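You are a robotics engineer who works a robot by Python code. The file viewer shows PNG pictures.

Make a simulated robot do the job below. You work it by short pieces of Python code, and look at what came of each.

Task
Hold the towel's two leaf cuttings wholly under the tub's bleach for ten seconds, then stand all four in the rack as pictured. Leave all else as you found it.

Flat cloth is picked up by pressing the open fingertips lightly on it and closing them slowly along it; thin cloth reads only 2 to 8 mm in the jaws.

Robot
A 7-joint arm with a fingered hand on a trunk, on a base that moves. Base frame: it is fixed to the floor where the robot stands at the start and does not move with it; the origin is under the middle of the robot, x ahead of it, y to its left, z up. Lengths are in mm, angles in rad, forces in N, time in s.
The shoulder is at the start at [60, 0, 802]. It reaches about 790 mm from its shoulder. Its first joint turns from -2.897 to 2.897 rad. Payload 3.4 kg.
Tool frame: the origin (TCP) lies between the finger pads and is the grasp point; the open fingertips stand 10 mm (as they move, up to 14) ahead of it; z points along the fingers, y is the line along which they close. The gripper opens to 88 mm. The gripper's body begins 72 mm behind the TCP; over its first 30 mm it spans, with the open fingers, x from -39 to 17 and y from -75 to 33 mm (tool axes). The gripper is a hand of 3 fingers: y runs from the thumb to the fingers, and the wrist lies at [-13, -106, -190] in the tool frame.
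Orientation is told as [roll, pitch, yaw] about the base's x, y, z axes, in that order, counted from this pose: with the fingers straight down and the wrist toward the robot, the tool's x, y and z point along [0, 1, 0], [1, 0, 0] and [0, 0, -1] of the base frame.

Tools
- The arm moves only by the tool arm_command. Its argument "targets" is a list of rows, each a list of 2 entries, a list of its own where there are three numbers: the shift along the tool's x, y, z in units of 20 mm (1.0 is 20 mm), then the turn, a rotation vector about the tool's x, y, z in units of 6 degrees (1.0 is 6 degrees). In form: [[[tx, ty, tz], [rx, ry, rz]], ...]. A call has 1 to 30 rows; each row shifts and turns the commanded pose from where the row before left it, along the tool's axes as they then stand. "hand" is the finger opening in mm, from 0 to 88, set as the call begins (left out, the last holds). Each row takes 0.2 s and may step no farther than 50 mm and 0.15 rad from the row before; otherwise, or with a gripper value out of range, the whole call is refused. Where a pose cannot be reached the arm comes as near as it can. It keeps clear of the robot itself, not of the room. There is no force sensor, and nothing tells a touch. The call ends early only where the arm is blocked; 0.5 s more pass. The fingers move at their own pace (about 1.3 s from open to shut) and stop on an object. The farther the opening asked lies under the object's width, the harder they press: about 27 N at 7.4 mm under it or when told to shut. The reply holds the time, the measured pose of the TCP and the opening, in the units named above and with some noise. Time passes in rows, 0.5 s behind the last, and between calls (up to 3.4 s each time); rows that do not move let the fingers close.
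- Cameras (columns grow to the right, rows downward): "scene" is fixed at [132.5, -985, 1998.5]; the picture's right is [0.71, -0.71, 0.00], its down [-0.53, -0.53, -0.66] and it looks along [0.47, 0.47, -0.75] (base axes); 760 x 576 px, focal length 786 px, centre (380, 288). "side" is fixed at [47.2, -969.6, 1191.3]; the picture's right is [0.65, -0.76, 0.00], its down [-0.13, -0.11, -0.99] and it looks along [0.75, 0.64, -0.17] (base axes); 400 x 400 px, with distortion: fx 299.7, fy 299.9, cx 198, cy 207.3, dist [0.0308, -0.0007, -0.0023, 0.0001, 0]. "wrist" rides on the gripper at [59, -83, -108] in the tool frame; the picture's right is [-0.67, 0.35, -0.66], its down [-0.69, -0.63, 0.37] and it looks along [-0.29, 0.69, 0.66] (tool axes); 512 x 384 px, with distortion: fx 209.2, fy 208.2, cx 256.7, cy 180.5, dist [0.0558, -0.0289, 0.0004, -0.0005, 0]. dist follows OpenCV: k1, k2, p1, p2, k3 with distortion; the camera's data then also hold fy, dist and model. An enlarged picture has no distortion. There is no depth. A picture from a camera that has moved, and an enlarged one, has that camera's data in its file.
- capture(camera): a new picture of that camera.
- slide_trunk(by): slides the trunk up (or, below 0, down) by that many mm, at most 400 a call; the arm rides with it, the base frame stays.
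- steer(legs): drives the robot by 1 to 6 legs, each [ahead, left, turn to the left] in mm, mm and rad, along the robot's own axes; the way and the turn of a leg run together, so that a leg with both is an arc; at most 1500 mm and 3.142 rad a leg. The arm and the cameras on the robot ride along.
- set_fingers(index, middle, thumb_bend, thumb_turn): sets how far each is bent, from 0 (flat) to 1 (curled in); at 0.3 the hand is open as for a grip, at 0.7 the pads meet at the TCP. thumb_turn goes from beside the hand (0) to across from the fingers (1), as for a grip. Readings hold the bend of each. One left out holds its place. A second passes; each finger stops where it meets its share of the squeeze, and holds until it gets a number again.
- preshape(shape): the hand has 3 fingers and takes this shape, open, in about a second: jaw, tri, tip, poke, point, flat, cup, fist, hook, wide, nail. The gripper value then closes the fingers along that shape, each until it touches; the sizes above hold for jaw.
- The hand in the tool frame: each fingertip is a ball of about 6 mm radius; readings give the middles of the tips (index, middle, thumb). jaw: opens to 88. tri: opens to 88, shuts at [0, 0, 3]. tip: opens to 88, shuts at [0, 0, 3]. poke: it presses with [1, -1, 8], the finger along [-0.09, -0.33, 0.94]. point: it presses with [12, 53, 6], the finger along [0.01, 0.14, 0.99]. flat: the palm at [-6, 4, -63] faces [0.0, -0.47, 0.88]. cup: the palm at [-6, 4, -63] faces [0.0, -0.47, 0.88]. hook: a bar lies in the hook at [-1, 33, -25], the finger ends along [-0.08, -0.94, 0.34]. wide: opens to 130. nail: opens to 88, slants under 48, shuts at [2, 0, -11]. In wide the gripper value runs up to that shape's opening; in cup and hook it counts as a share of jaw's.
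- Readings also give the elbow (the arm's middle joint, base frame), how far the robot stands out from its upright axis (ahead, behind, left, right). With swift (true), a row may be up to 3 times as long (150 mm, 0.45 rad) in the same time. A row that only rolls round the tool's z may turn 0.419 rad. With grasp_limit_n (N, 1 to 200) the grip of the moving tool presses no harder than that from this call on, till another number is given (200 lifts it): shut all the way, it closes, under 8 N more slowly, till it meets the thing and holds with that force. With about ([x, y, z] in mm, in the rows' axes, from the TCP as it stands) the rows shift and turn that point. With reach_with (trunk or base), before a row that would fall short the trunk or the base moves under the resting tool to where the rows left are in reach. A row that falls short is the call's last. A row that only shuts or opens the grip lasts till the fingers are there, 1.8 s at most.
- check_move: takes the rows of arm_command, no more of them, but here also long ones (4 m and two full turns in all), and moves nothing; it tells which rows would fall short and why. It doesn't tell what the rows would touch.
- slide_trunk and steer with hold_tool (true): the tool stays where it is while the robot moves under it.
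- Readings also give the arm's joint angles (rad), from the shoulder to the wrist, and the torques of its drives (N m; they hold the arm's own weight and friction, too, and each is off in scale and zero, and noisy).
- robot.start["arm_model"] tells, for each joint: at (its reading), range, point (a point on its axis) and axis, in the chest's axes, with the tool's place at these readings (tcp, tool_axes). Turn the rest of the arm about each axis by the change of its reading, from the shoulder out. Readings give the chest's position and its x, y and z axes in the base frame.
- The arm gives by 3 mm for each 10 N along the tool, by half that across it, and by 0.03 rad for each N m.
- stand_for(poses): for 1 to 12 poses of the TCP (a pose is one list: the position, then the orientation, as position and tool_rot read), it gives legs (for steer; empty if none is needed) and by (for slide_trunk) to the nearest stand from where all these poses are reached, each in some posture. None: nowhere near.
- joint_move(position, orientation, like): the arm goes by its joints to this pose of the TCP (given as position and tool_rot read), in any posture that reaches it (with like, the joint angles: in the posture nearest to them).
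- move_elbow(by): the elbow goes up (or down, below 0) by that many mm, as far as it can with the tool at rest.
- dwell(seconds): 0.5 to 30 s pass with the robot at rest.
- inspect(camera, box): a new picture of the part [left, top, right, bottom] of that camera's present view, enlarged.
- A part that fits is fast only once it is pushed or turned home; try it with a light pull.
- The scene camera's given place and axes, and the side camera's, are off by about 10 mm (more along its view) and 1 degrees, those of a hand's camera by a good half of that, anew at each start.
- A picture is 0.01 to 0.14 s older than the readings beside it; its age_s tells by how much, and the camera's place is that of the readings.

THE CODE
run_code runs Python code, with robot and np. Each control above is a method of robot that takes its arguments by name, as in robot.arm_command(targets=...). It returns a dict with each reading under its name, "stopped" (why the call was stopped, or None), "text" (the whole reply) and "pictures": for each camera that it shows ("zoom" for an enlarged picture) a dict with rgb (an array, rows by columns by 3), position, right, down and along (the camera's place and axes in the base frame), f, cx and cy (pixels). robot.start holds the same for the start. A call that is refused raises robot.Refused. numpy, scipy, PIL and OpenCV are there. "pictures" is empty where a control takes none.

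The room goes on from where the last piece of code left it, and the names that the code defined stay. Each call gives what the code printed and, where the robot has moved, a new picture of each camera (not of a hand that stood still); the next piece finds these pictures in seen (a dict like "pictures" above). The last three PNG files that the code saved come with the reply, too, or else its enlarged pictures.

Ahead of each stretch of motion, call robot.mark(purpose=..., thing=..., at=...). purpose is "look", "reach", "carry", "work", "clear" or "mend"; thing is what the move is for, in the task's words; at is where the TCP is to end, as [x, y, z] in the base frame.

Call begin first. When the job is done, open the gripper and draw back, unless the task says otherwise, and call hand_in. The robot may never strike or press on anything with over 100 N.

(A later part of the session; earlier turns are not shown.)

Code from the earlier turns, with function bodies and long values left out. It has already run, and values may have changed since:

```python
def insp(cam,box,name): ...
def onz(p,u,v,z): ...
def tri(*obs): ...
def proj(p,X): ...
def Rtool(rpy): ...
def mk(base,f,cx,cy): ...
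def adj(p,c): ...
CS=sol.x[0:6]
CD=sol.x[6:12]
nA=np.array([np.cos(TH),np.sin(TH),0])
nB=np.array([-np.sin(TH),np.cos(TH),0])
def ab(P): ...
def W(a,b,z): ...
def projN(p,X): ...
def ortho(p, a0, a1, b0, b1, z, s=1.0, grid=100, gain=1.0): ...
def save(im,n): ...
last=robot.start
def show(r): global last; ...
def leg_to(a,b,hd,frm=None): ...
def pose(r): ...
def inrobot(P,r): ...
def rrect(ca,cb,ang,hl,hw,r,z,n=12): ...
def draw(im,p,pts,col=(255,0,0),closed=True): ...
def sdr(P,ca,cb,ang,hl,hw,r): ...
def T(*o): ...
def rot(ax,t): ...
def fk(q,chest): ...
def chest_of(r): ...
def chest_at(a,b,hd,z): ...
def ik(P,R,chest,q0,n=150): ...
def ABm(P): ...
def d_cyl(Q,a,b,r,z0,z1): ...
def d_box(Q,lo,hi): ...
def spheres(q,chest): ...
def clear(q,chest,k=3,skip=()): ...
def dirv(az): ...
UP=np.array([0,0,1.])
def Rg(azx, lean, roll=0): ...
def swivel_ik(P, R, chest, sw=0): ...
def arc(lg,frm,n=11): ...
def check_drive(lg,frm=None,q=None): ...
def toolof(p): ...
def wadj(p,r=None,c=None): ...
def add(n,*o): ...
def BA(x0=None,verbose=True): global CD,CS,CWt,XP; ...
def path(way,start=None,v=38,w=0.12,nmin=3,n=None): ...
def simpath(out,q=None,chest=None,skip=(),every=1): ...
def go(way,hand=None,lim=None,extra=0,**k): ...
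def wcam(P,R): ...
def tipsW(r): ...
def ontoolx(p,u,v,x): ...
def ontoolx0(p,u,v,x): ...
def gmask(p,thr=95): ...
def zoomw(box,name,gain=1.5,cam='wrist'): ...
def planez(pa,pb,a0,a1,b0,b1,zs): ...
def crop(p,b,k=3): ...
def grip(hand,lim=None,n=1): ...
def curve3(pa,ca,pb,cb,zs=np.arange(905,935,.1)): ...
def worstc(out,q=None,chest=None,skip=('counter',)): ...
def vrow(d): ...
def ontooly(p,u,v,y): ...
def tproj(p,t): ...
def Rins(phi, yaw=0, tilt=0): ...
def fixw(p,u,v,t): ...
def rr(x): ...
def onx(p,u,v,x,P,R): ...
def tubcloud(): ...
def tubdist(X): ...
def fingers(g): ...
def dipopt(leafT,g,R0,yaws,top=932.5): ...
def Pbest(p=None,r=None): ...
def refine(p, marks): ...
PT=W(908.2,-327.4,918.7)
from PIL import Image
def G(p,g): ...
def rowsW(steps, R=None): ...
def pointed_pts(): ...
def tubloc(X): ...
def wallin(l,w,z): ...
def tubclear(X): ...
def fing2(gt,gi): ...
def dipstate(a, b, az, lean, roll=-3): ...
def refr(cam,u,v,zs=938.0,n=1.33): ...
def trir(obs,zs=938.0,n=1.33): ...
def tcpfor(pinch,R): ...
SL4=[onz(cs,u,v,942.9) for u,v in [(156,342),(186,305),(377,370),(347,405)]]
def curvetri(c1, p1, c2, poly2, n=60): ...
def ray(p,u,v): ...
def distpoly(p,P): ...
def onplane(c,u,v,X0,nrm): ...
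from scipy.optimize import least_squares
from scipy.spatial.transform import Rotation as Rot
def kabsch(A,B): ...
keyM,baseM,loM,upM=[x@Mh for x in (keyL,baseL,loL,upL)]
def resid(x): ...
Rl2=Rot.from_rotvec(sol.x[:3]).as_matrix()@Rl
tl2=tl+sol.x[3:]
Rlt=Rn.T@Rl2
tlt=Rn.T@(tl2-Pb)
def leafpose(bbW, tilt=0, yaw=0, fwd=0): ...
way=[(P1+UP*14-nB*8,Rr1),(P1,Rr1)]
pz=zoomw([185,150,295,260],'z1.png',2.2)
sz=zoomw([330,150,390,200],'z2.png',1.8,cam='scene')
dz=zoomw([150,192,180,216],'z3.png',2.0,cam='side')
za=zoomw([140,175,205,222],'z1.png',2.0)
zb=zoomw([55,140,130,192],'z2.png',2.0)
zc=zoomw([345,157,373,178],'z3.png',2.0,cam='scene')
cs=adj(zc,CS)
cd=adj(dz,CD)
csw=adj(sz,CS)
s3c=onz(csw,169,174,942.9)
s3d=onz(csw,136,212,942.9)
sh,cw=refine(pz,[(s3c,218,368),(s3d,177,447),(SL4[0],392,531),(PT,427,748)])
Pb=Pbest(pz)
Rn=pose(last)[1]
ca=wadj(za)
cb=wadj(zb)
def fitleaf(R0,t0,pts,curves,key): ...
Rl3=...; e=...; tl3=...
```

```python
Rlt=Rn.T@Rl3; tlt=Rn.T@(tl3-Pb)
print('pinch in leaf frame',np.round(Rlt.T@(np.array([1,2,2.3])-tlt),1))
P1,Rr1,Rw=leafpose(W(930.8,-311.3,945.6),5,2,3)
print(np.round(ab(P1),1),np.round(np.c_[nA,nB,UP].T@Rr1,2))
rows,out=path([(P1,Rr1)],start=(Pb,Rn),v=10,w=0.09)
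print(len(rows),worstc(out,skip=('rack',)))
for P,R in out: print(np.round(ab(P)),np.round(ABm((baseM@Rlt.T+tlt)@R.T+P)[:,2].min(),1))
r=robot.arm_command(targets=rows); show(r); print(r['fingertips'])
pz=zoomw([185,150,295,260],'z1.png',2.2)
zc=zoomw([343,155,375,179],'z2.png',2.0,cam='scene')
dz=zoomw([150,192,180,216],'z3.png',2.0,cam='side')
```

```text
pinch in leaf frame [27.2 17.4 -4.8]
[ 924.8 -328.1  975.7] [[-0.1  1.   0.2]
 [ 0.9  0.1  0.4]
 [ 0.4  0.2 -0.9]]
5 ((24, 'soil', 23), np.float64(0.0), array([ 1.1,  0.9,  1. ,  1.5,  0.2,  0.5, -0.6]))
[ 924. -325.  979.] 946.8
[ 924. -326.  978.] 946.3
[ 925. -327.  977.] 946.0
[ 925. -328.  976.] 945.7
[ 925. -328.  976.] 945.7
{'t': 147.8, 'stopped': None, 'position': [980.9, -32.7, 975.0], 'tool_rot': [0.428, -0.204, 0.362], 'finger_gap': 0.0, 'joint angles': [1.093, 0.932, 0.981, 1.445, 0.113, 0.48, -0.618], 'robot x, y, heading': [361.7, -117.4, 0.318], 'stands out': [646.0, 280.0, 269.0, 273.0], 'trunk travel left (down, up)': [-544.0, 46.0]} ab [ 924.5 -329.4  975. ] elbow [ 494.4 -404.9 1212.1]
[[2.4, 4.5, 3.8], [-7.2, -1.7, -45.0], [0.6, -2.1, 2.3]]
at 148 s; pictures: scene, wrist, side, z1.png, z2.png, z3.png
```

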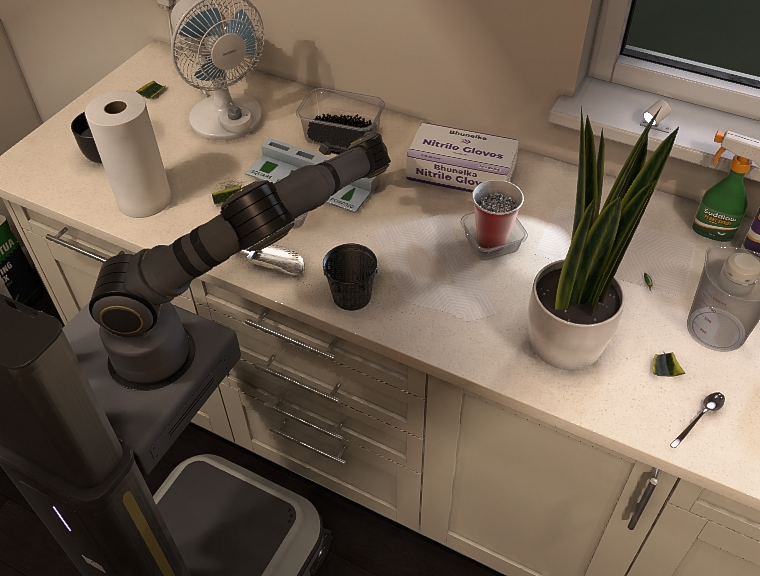

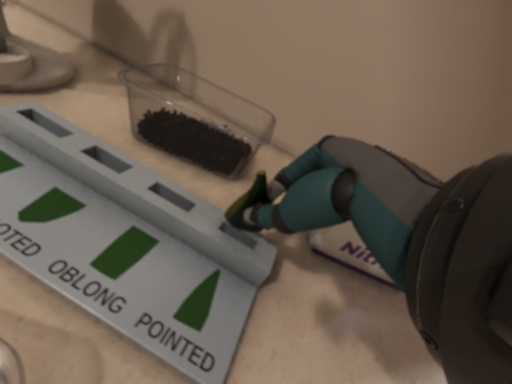

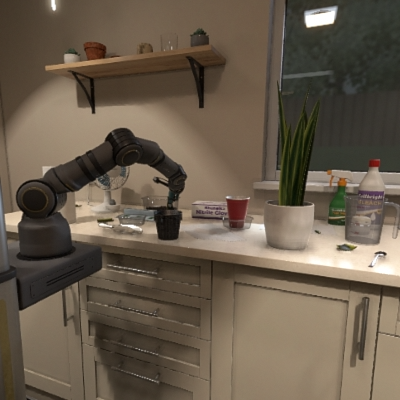

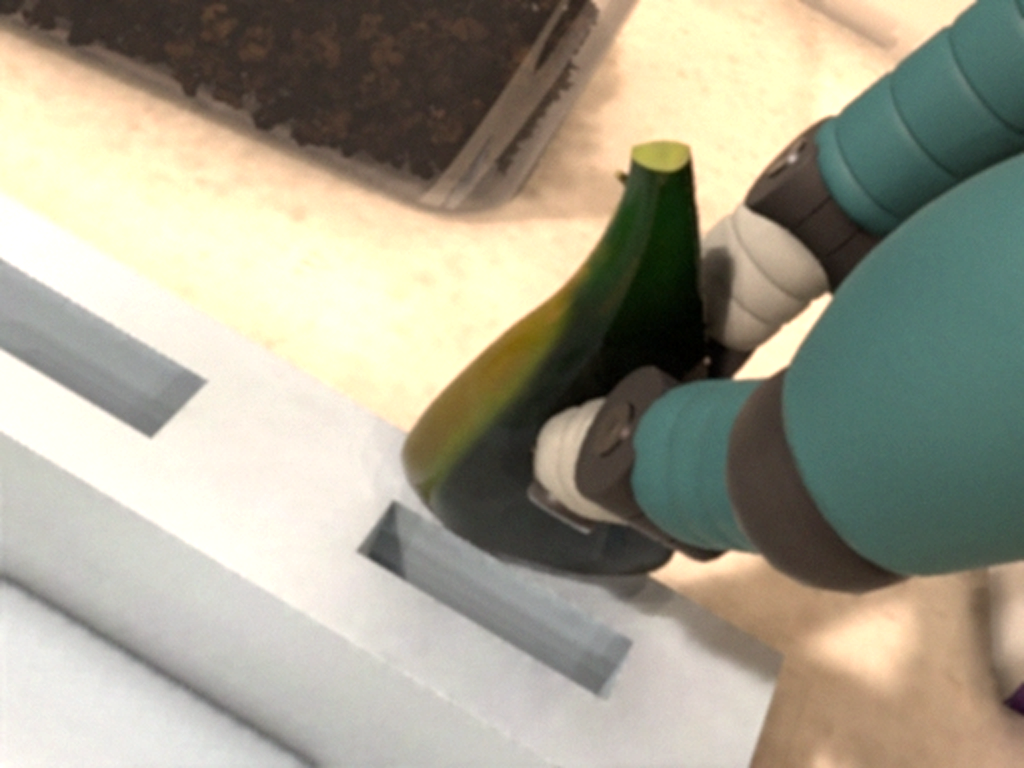

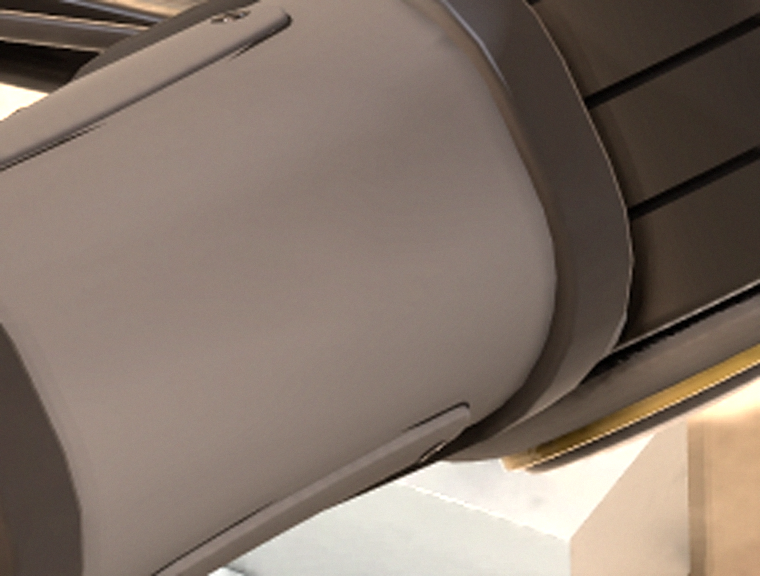

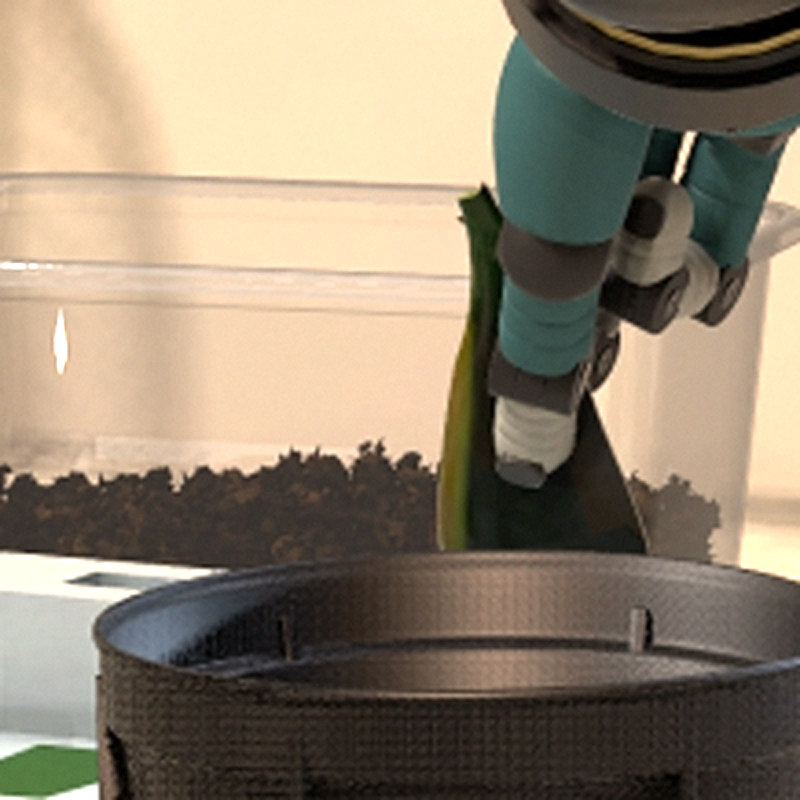

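```python
cd=adj(dz,CD)
sh,cw=refine(pz,[(s3c,209,381),(s3d,151,437),(SL4[0],357,551),(SL4[1],394,501),(SL4[2],634,642),(SL4[3],597,695)])
Pb=Pbest(pz); Rn=pose(last)[1]; print(np.round(ab(Pb),1),np.round(sh,1))
RltA=pose({'position':[993.6,-65.0,1000.4],'tool_rot':[-0.17,-0.001,0.308]})[1].T@Rl2
tltA=pose({'position':[993.6,-65.0,1000.4],'tool_rot':[-0.17,-0.001,0.308]})[1].T@(tl2-W(926.4,-364.7,1000.3))
Rl4,tl4,e=fitleaf(Rn@RltA,Pb+Rn@tltA,[(2,cw,690,147),(3,cw,631,152),(2,cd,484,182),(3,cd,458,200)],
  [(baseM,cw,[(430,510),(470,541),(520,563),(570,574),(620,576)],1),(loM,cw,[(412,430),(460,375),(520,320)],.7),
   (upM,cd,[(647,545),(630,485),(605,425)],.7),(loM,cd,[(437,500),(445,420),(462,350)],.5)],keyM)
print(np.round(e,1)); print(np.round(ABm(keyM@Rl4.T+tl4),1)); print(np.round(ABm(baseM@Rl4.T+tl4),1))
RltB,tltB=Rlt,tlt
RltC,tltC=Rn.T@Rl4,Rn.T@(tl4-Pb)
for nm,Rx,tx in (('A',RltA,tltA),('B',RltB,tltB),('C',RltC,tltC)):
    print(nm,np.round(np.degrees(Rot.from_matrix(RltA.T@Rx).as_rotvec()),1),np.round(Rx.T@(np.array([1,1.3,2.6])-tx),1))
im=G(pz,2.2)
for C in (baseM,loM,upM): draw(im,cw,C@Rl4.T+tl4,(255,0,0),False)
Image.fromarray(im).save('a1.png')
```

```text
shift [0.9 0.1 2.4] res [-0.2 -0.1  0.1 -0.1 -0.2  0.1 -0.1 -0.4 -0.4 -0.1  0.9  0.4]
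[ 924.8 -329.8  974.9] [0.8 0.4 2.4]
[-0.1 -0.2 -0.2  0.2 -0.   0.3 -0.2  0.1 -0.3 -0.1  0.1  0.3  0.2  0.7
  0.6  0.7  0.5  0.4  0.   0.3  0.1  0.3  0.1  0.6  0.4  0.1]
[[ 938.4 -343.8  948.7]
 [ 933.9 -311.3  946.1]
 [ 920.8 -322.4 1016.7]
 [ 920.4 -318.4 1013.4]]
[[ 937.6 -343.9  948.6]
 [ 935.6 -339.7  948.1]
 [ 934.2 -335.4  947.7]
 [ 932.7 -330.6  947.2]
 [ 930.6 -326.   946.7]
 [ 929.3 -322.4  946.3]
 [ 929.4 -318.7  946.1]
 [ 931.1 -314.7  946. ]
 [ 933.5 -311.4  946.1]]
A [0. 0. 0.] [27.9 16.3 -3.5]
B [ -9.6 -19.3  -2.3] [26.8 17.3 -5.4]
C [ 0.4 -3.6 -0.4] [27.3 17.3 -4.1]
at 148 s; pictures: a1.png
```

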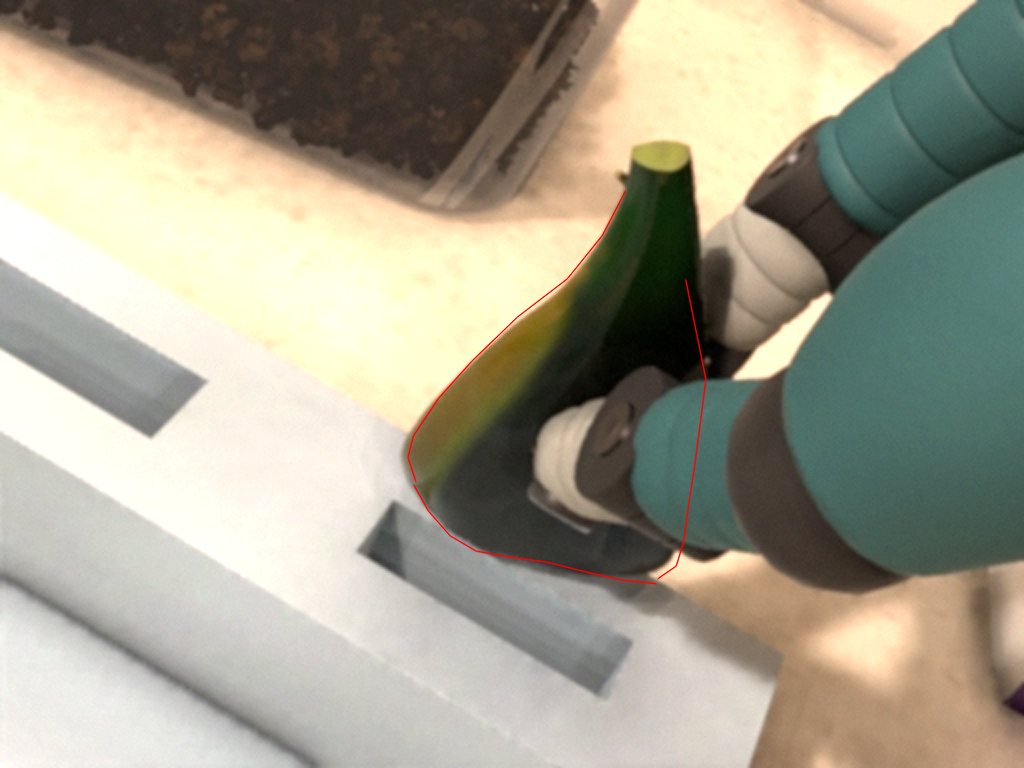

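```python
Rlt,tlt=RltC,tltC
P1,Rr1,Rw=leafpose(W(930.6,-311.3,945.2),5,2,-6)
print(np.round(ab(P1),1),np.round(np.c_[nA,nB,UP].T@Rr1,2))
rows,out=path([(P1,Rr1)],start=(Pb,Rn),v=10,w=0.07)
r=robot.arm_command(targets=rows+[[[0,0,0],[0,0,0]]],grasp_limit_n=2); show(r); print(r['fingertips'])
pz=zoomw([185,150,295,260],'z1.png',2.2)
zc=zoomw([343,155,375,179],'z2.png',2.0,cam='scene')
dz=zoomw([150,192,180,216],'z3.png',2.0,cam='side')
```

```text
[ 921.4 -327.7  975.2] [[ 0.1  1.   0.1]
 [ 0.9 -0.1  0.4]
 [ 0.4  0.1 -0.9]]
{'t': 149.3, 'stopped': None, 'position': [977.4, -32.9, 975.8], 'tool_rot': [0.412, -0.101, 0.186], 'finger_gap': 0.0, 'joint angles': [0.976, 0.759, 0.81, 1.517, 0.129, 0.407, -0.354], 'robot x, y, heading': [361.7, -117.4, 0.318], 'stands out': [643.0, 280.0, 269.0, 273.0], 'trunk travel left (down, up)': [-544.0, 46.0]} ab [ 921.1 -328.5  975.8] elbow [ 498.3 -373.  1242.2]
[[0.9, 5.0, 4.4], [-6.9, -2.8, -44.0], [0.6, -2.1, 2.3]]
at 149 s; pictures: scene, wrist, side, z1.png, z2.png, z3.png
```

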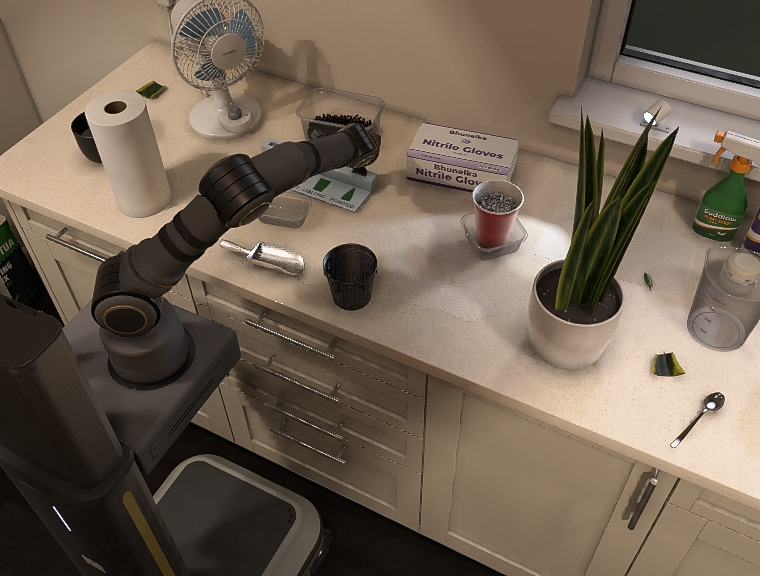

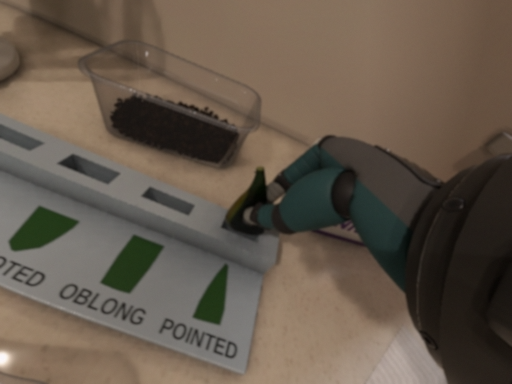

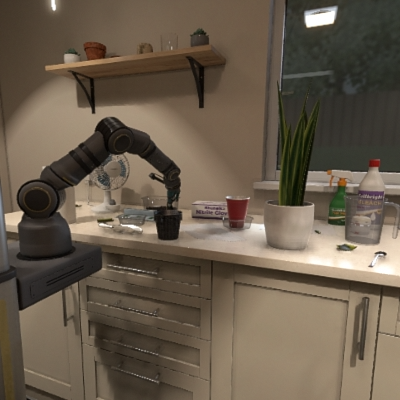

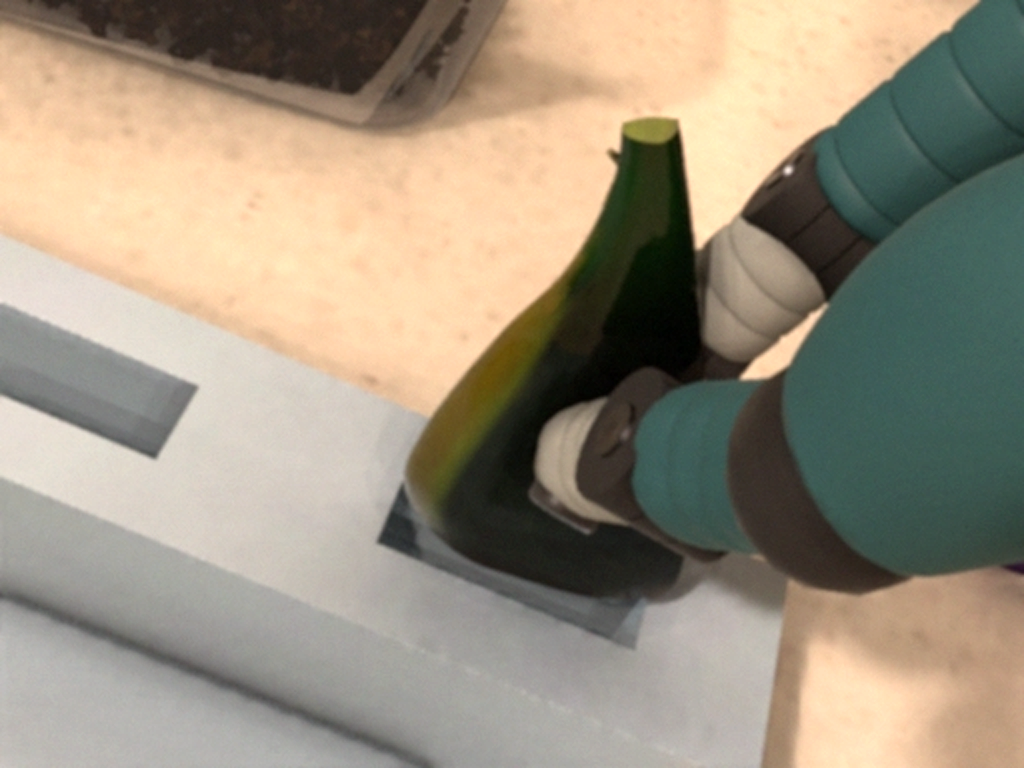

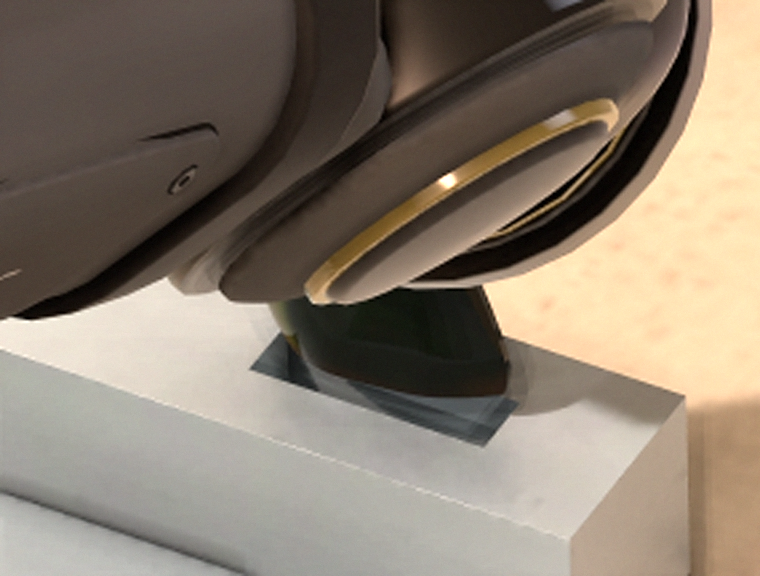

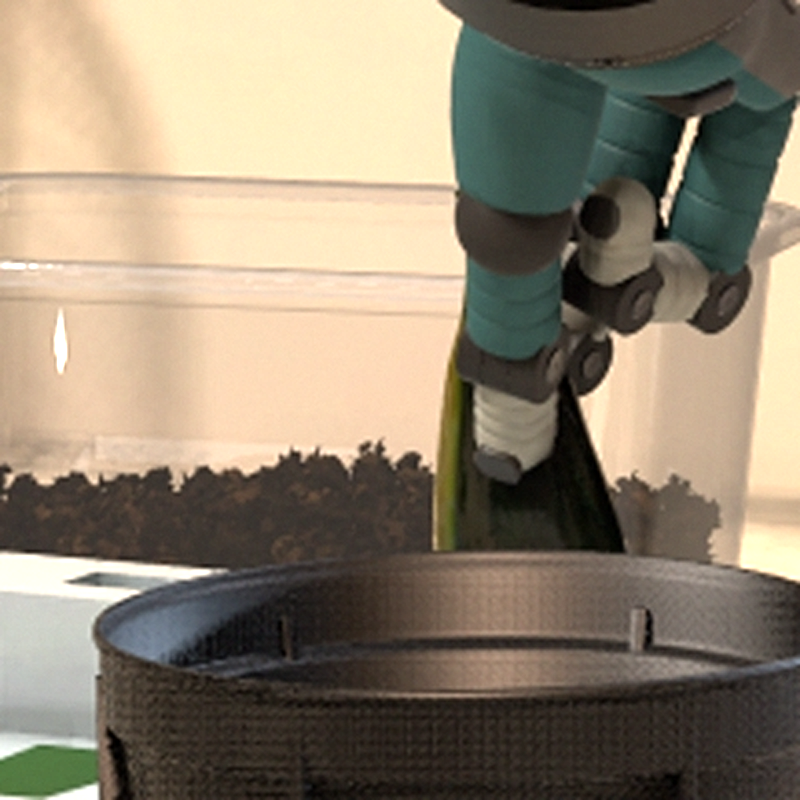

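```python
cd=adj(dz,CD); cs=adj(zc,CS)
sh,cw=refine(pz,[(s3c,199,387),(s3d,156,458),(SL4[0],377,543),(SL4[3],634,648)])
Pb=Pbest(pz); Rn=pose(last)[1]; print(np.round(ab(Pb),1),np.round(sh,1))
zz=zoomw([215,195,275,245],'z3.png',3.0)
Rl5,tl5,e=fitleaf(Rn@RltC,Pb+Rn@tltC,[(2,cw,678,120),(3,cw,622,125),(0,cs,507,392)],
  [(baseM,cw,[(420,515),(460,552),(520,578),(570,592),(620,599)],1),(loM,cw,[(412,450),(455,390),(520,318)],.7),
   (baseM,cs,[(305,360),(340,379),(400,391),(460,396)],1),
   (upM,cd,[(624,545),(608,480),(585,415)],.7),(upM,cs,[(505,350),(484,290)],.7),(loM,cd,[(433,520),(437,430),(452,350)],.5)],keyM)
print(np.round(e,1)); print(np.round(ABm(keyM@Rl5.T+tl5),1)); print(np.round(ABm(baseM@Rl5.T+tl5),1))
print(np.round(ABm(loM[:4]@Rl5.T+tl5),1)); print(np.round(ABm(upM[:4]@Rl5.T+tl5),1))
print('bt',T((cs,507,392),(cw,668,600)))
for c,p,nm,g in ((cw,pz,'a1.png',2.2),(cs,zc,'a2.png',2.2)):
    im=G(p,g)
    for C in (baseM,loM,upM): draw(im,c,C@Rl5.T+tl5,(255,0,0),False)
    draw(im,c,np.array(SL4),(0,0,255))
    Image.fromarray(im).save(nm)
```

```text
shift [0.2 0.2 0.7] res [-0.  -0.2 -0.  -0.1  0.1  0.1  0.   0.2]
[ 921.9 -328.1  976. ] [0.1 0.3 0.7]
[-0.1  0.  -0.2  0.3 -0.2  0.3  0.  -0.2 -0.2  0.1  1.   0.1  0.6  0.1
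  0.5  0.   0.4  0.2  0.2  0.8  0.4  0.2  0.4  0.2  0.2  0.3  0.6  0.7
  0.4]
[[ 927.3 -345.5  948.9]
 [ 928.7 -313.   944.4]
 [ 927.6 -317.7 1016.9]
 [ 927.3 -313.9 1013.4]]
[[ 926.6 -345.4  949. ]
 [ 925.4 -341.   948.5]
 [ 924.7 -336.4  947.9]
 [ 924.1 -331.5  947.3]
 [ 922.9 -326.6  946.8]
 [ 922.2 -322.9  946.4]
 [ 923.  -319.2  945.8]
 [ 925.4 -315.7  945.1]
 [ 928.3 -312.9  944.5]]
[[ 928.7 -313.   944.6]
 [ 928.8 -310.5  949. ]
 [ 928.7 -309.8  953.9]
 [ 928.5 -310.   963.5]]
[[ 927.3 -345.5  949. ]
 [ 927.2 -346.   953.5]
 [ 927.2 -344.4  959.3]
 [ 927.2 -341.6  966.6]]
bt (array([ 927.3, -345.7,  949.2]), [0.1, 0.1])
at 149 s; pictures: z3.png, a1.png, a2.png
```

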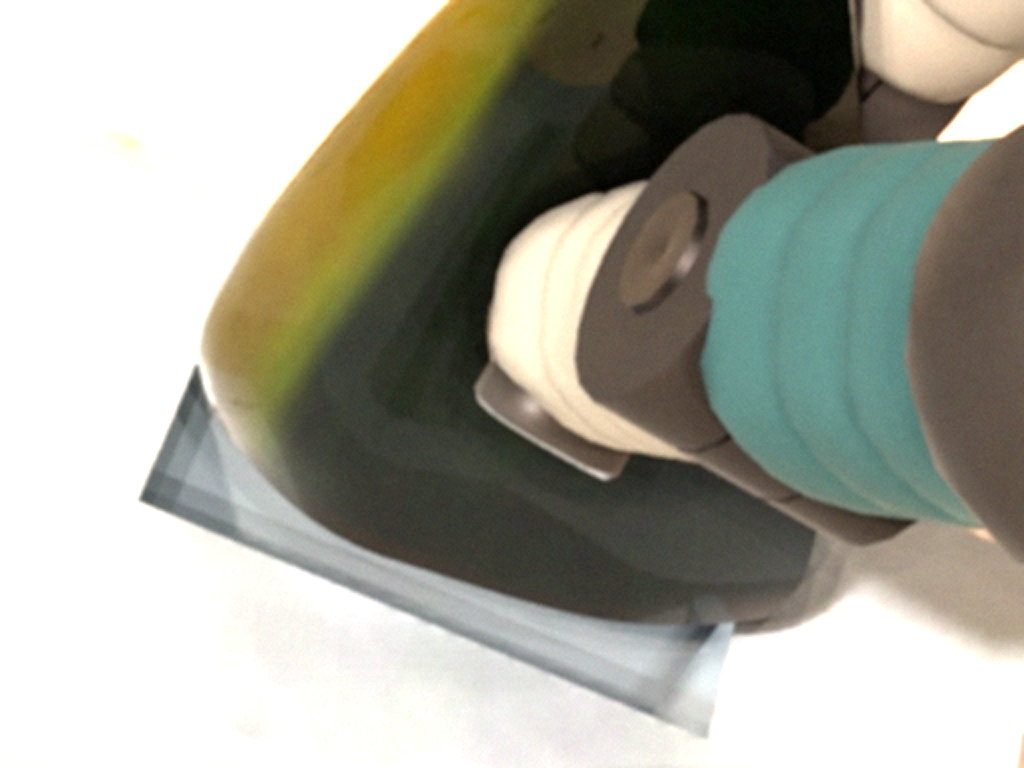

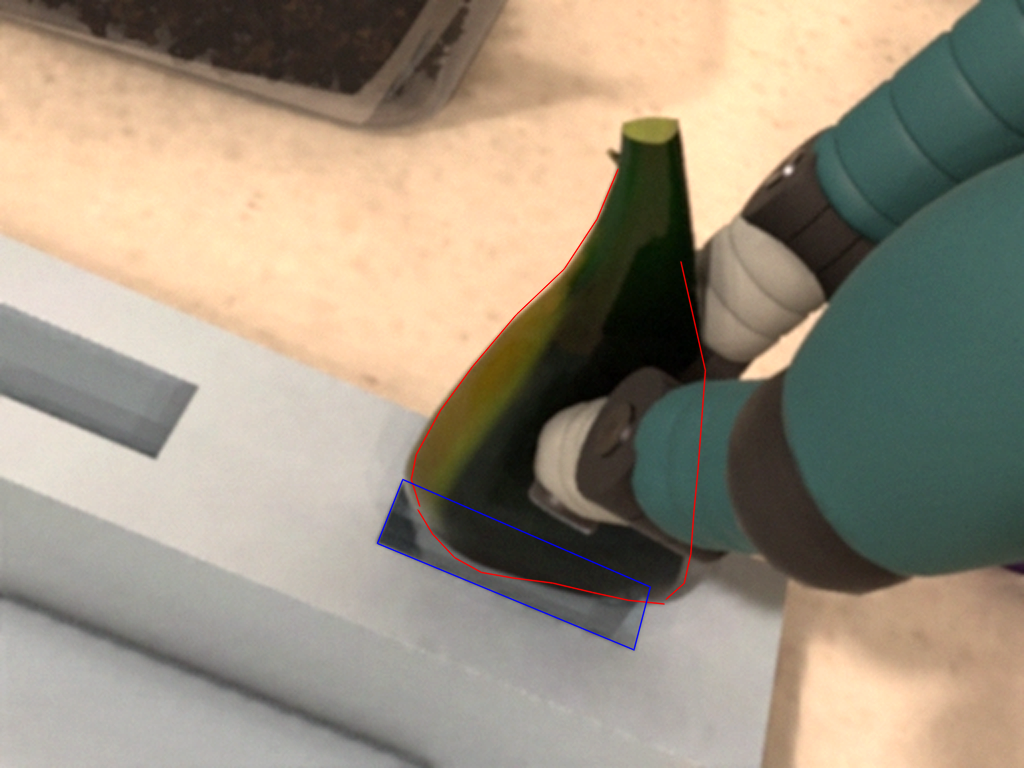

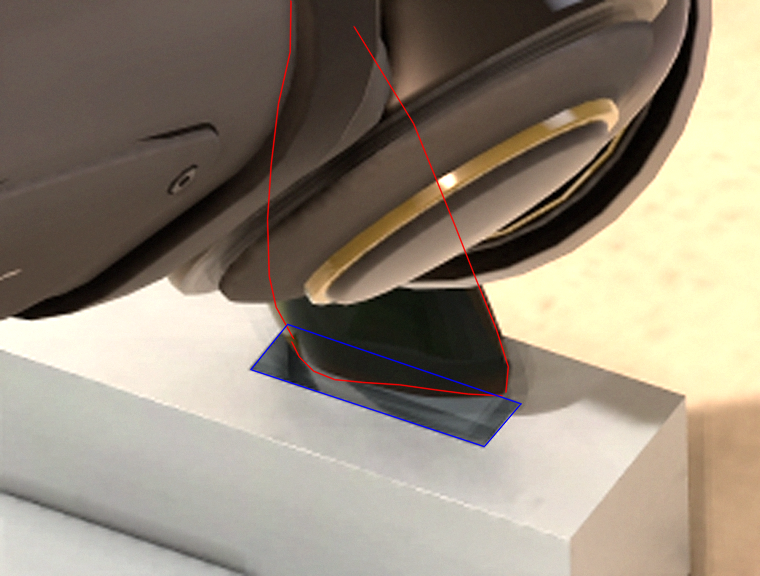

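```python
Rlt,tlt=Rn.T@Rl5,Rn.T@(tl5-Pb)
w1=leafpose(W(930.8,-311.5,944.2),7,2.3,0)[:2]
w2=leafpose(W(930.8,-311.4,941.3),3,2.3,0)[:2]
w3=leafpose(W(930.8,-311.2,937.0),1,2.3,0)[:2]
print([np.round(ab(w[0]),1) for w in (w1,w2,w3)])
ra,_=path([w1],start=(Pb,Rn),n=2); rb,_=path([w2,w3],start=w1,n=6)
r=robot.arm_command(targets=ra+rb); show(r); print(r['fingertips'])
pz=zoomw([185,150,295,260],'z1.png',2.2)
zc=zoomw([343,155,375,179],'z2.png',2.0,cam='scene')
dz=zoomw([150,192,180,216],'z3.png',2.0,cam='side')
```

```text
[array([ 924.5, -327.2,  975.6]), array([ 924.4, -329.2,  971.5]), array([ 924.4, -330.1,  966.6])]
{'t': 151.2, 'stopped': None, 'position': [981.2, -33.1, 967.8], 'tool_rot': [0.529, -0.071, 0.177], 'finger_gap': 0.0, 'joint angles': [1.011, 0.859, 0.85, 1.456, 0.173, 0.466, -0.382], 'robot x, y, heading': [361.7, -117.4, 0.318], 'stands out': [646.0, 280.0, 269.0, 273.0], 'trunk travel left (down, up)': [-544.0, 46.0]} ab [ 924.7 -329.9  967.8] elbow [ 504.1 -389.  1222.1]
[[0.9, 5.0, 4.4], [-6.9, -2.8, -44.0], [0.6, -2.1, 2.3]]
at 151 s; pictures: scene, wrist, side, z1.png, z2.png, z3.png
```

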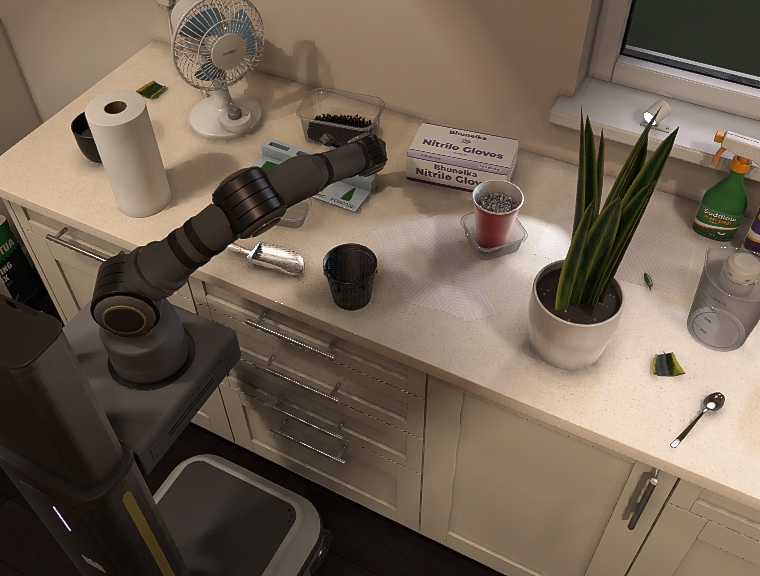

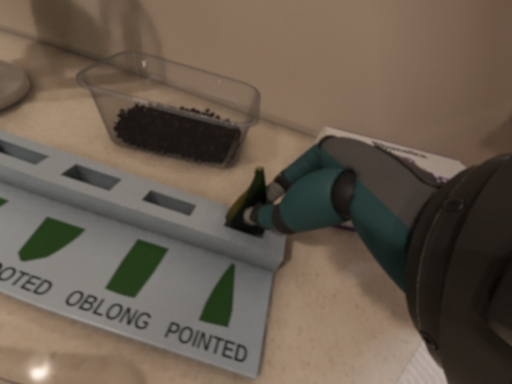

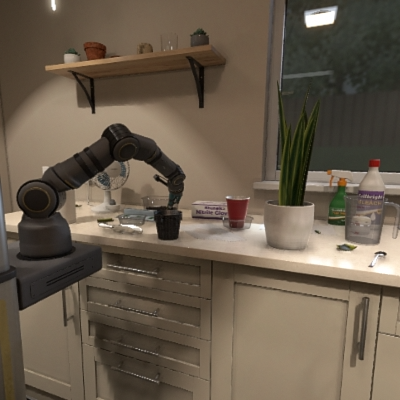

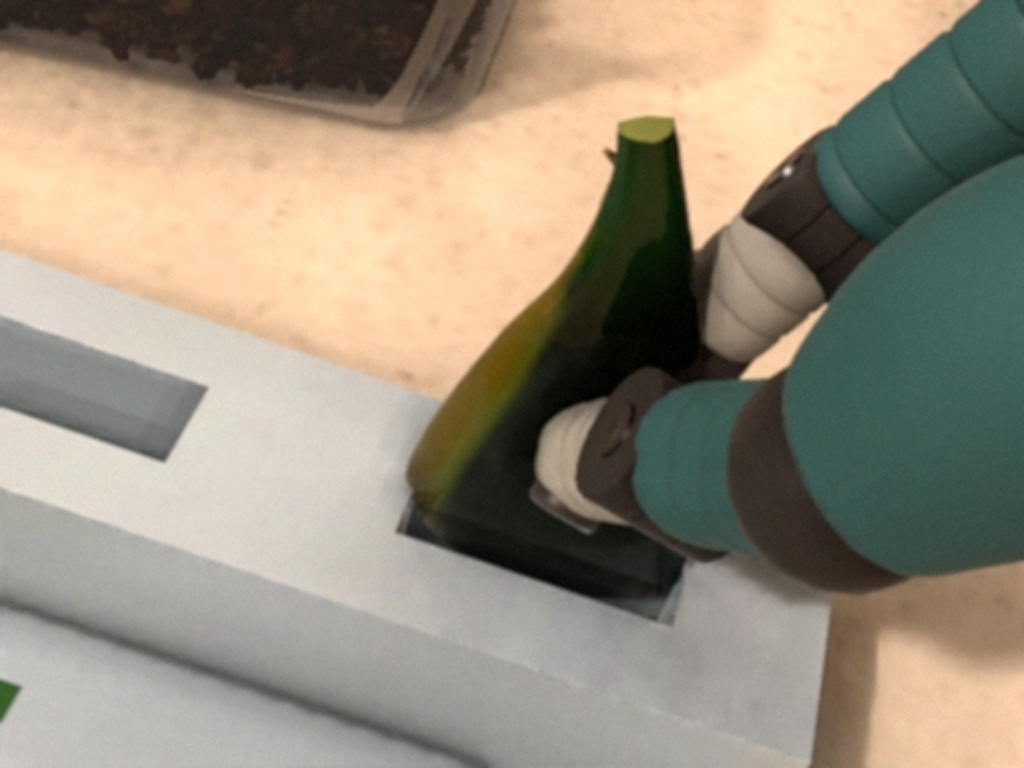

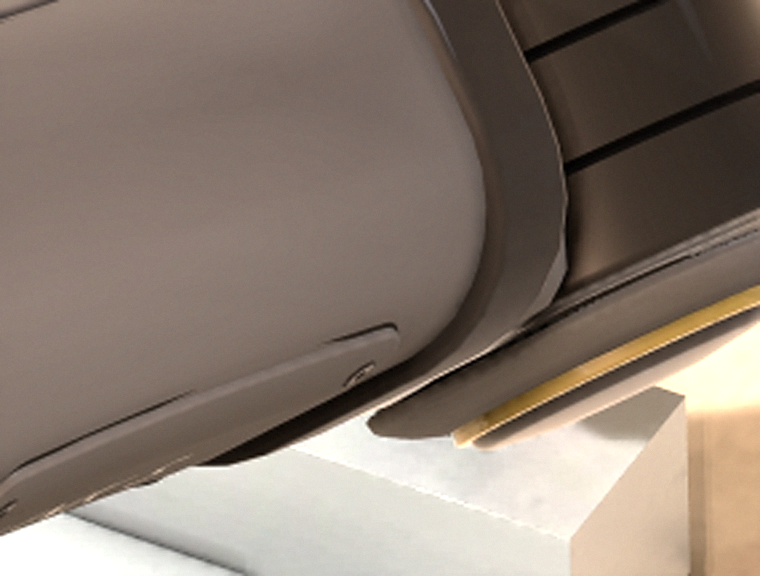

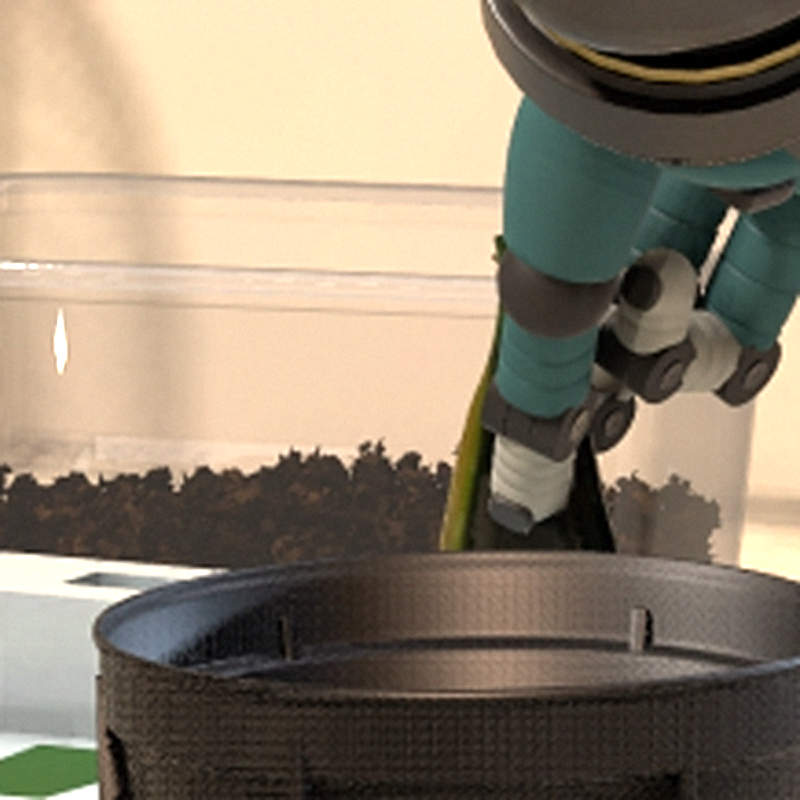

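```python
r=robot.arm_command(targets=rowsW([(0,0.1,-2.3)]*5)); show(r); print(r['fingertips'])
pz=zoomw([185,150,295,260],'z1.png',2.2)
dz=zoomw([150,192,180,216],'z3.png',2.0,cam='side')
```

```text
{'t': 152.6, 'stopped': None, 'position': [980.6, -32.6, 954.3], 'tool_rot': [0.529, -0.071, 0.177], 'finger_gap': 0.0, 'joint angles': [1.014, 0.883, 0.85, 1.468, 0.169, 0.44, -0.401], 'robot x, y, heading': [361.7, -117.4, 0.318], 'stands out': [645.0, 280.0, 269.0, 273.0], 'trunk travel left (down, up)': [-544.0, 46.0]} ab [ 924.3 -329.2  954.3] elbow [ 502.9 -387.  1217.3]
[[0.9, 5.0, 4.4], [-6.9, -2.8, -44.0], [-0.4, -2.7, 2.3]]
at 153 s; pictures: scene, wrist, side, z1.png, z3.png
```

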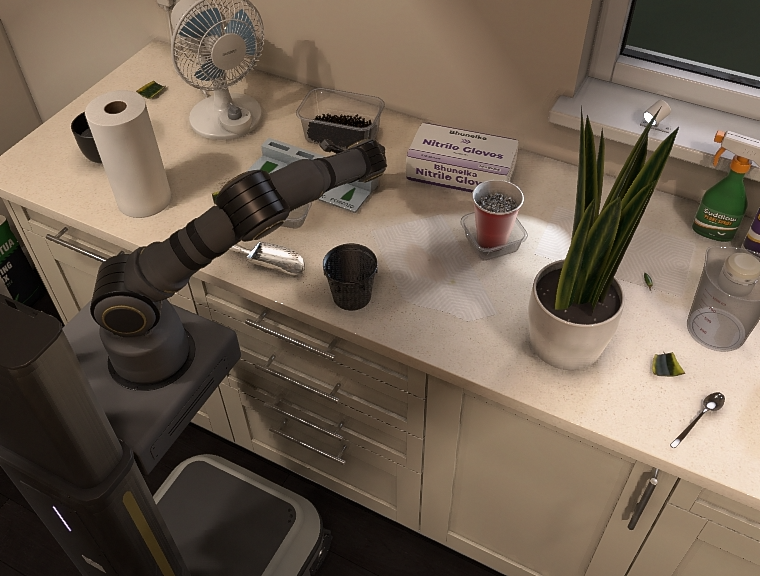

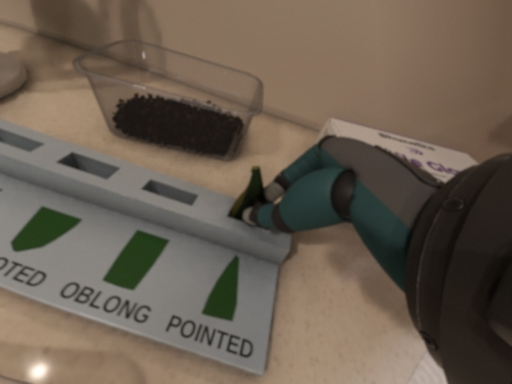

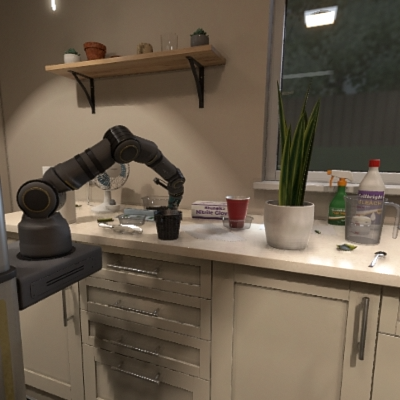

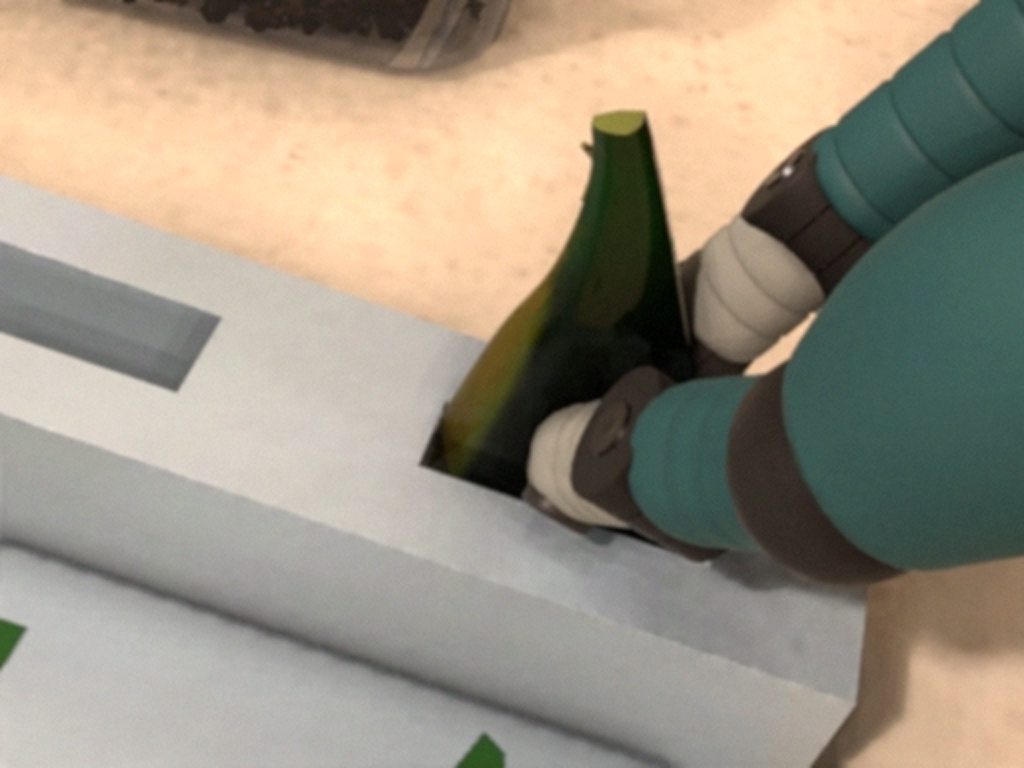

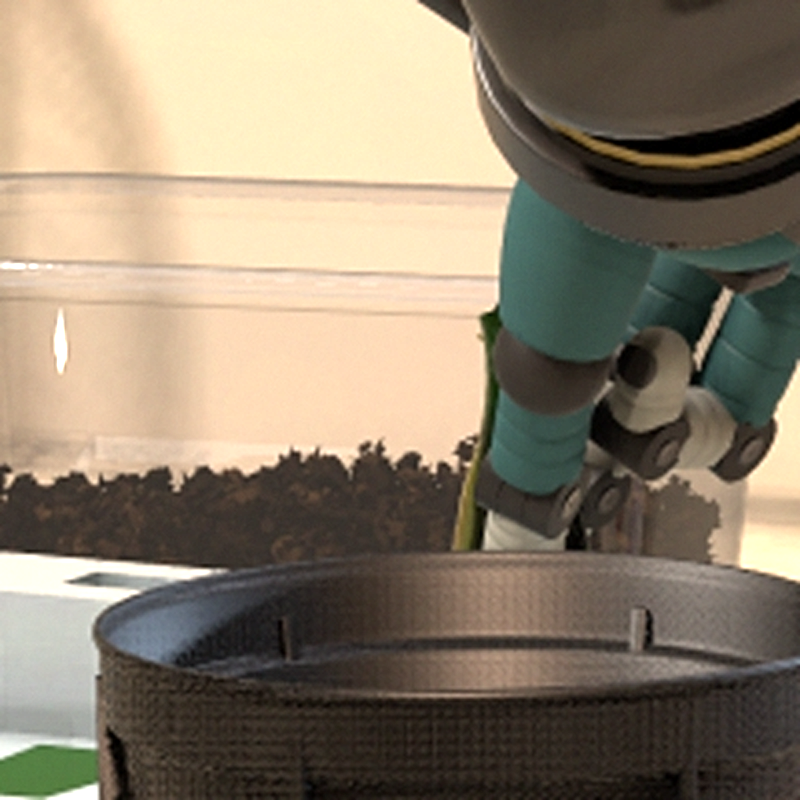

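```python
robot.mark(purpose='clear',thing='pointed leaf cutting in the rack',at=list(W(890,-370,1030)))
Pn,Rn=pose(last)
rows=[[[0,0,0],[0,0,0]]]*3
ra,oa=path([(Pn-Rn[:,2]*35,Rn),(W(890,-370,1030),Rg(88,8,0))],v=22)
print(worstc(oa,skip=('rack',)))
r=robot.arm_command(targets=rows+ra,hand=34); show(r); print(r['fingertips'])
pz=zoomw([100,60,300,260],'z1.png',2.0)
zc=zoomw([335,148,385,186],'z2.png',2.0,cam='scene')
dz=zoomw([150,192,180,216],'z3.png',2.0,cam='side')
```

```text
((34, 'glove', 23), np.float64(0.0), array([ 0.9,  0.6,  0.7,  1.4, -0. ,  0.7, -0.3]))
{'t': 156.7, 'stopped': None, 'position': [960.1, -81.8, 1029.8], 'tool_rot': [0.14, -0.001, 0.277], 'finger_gap': 30.9, 'joint angles': [0.915, 0.562, 0.688, 1.433, -0.03, 0.67, -0.305], 'robot x, y, heading': [361.7, -117.4, 0.318], 'stands out': [623.0, 280.0, 269.0, 273.0], 'trunk travel left (down, up)': [-544.0, 46.0]} ab [ 889.8 -369.8 1029.8] elbow [ 484.  -336.4 1278.2]
[[-0.2, 22.9, 4.1], [-6.6, -2.6, -40.0], [0.4, -23.2, 2.6]]
at 157 s; pictures: scene, wrist, side, z1.png, z2.png, z3.png
```

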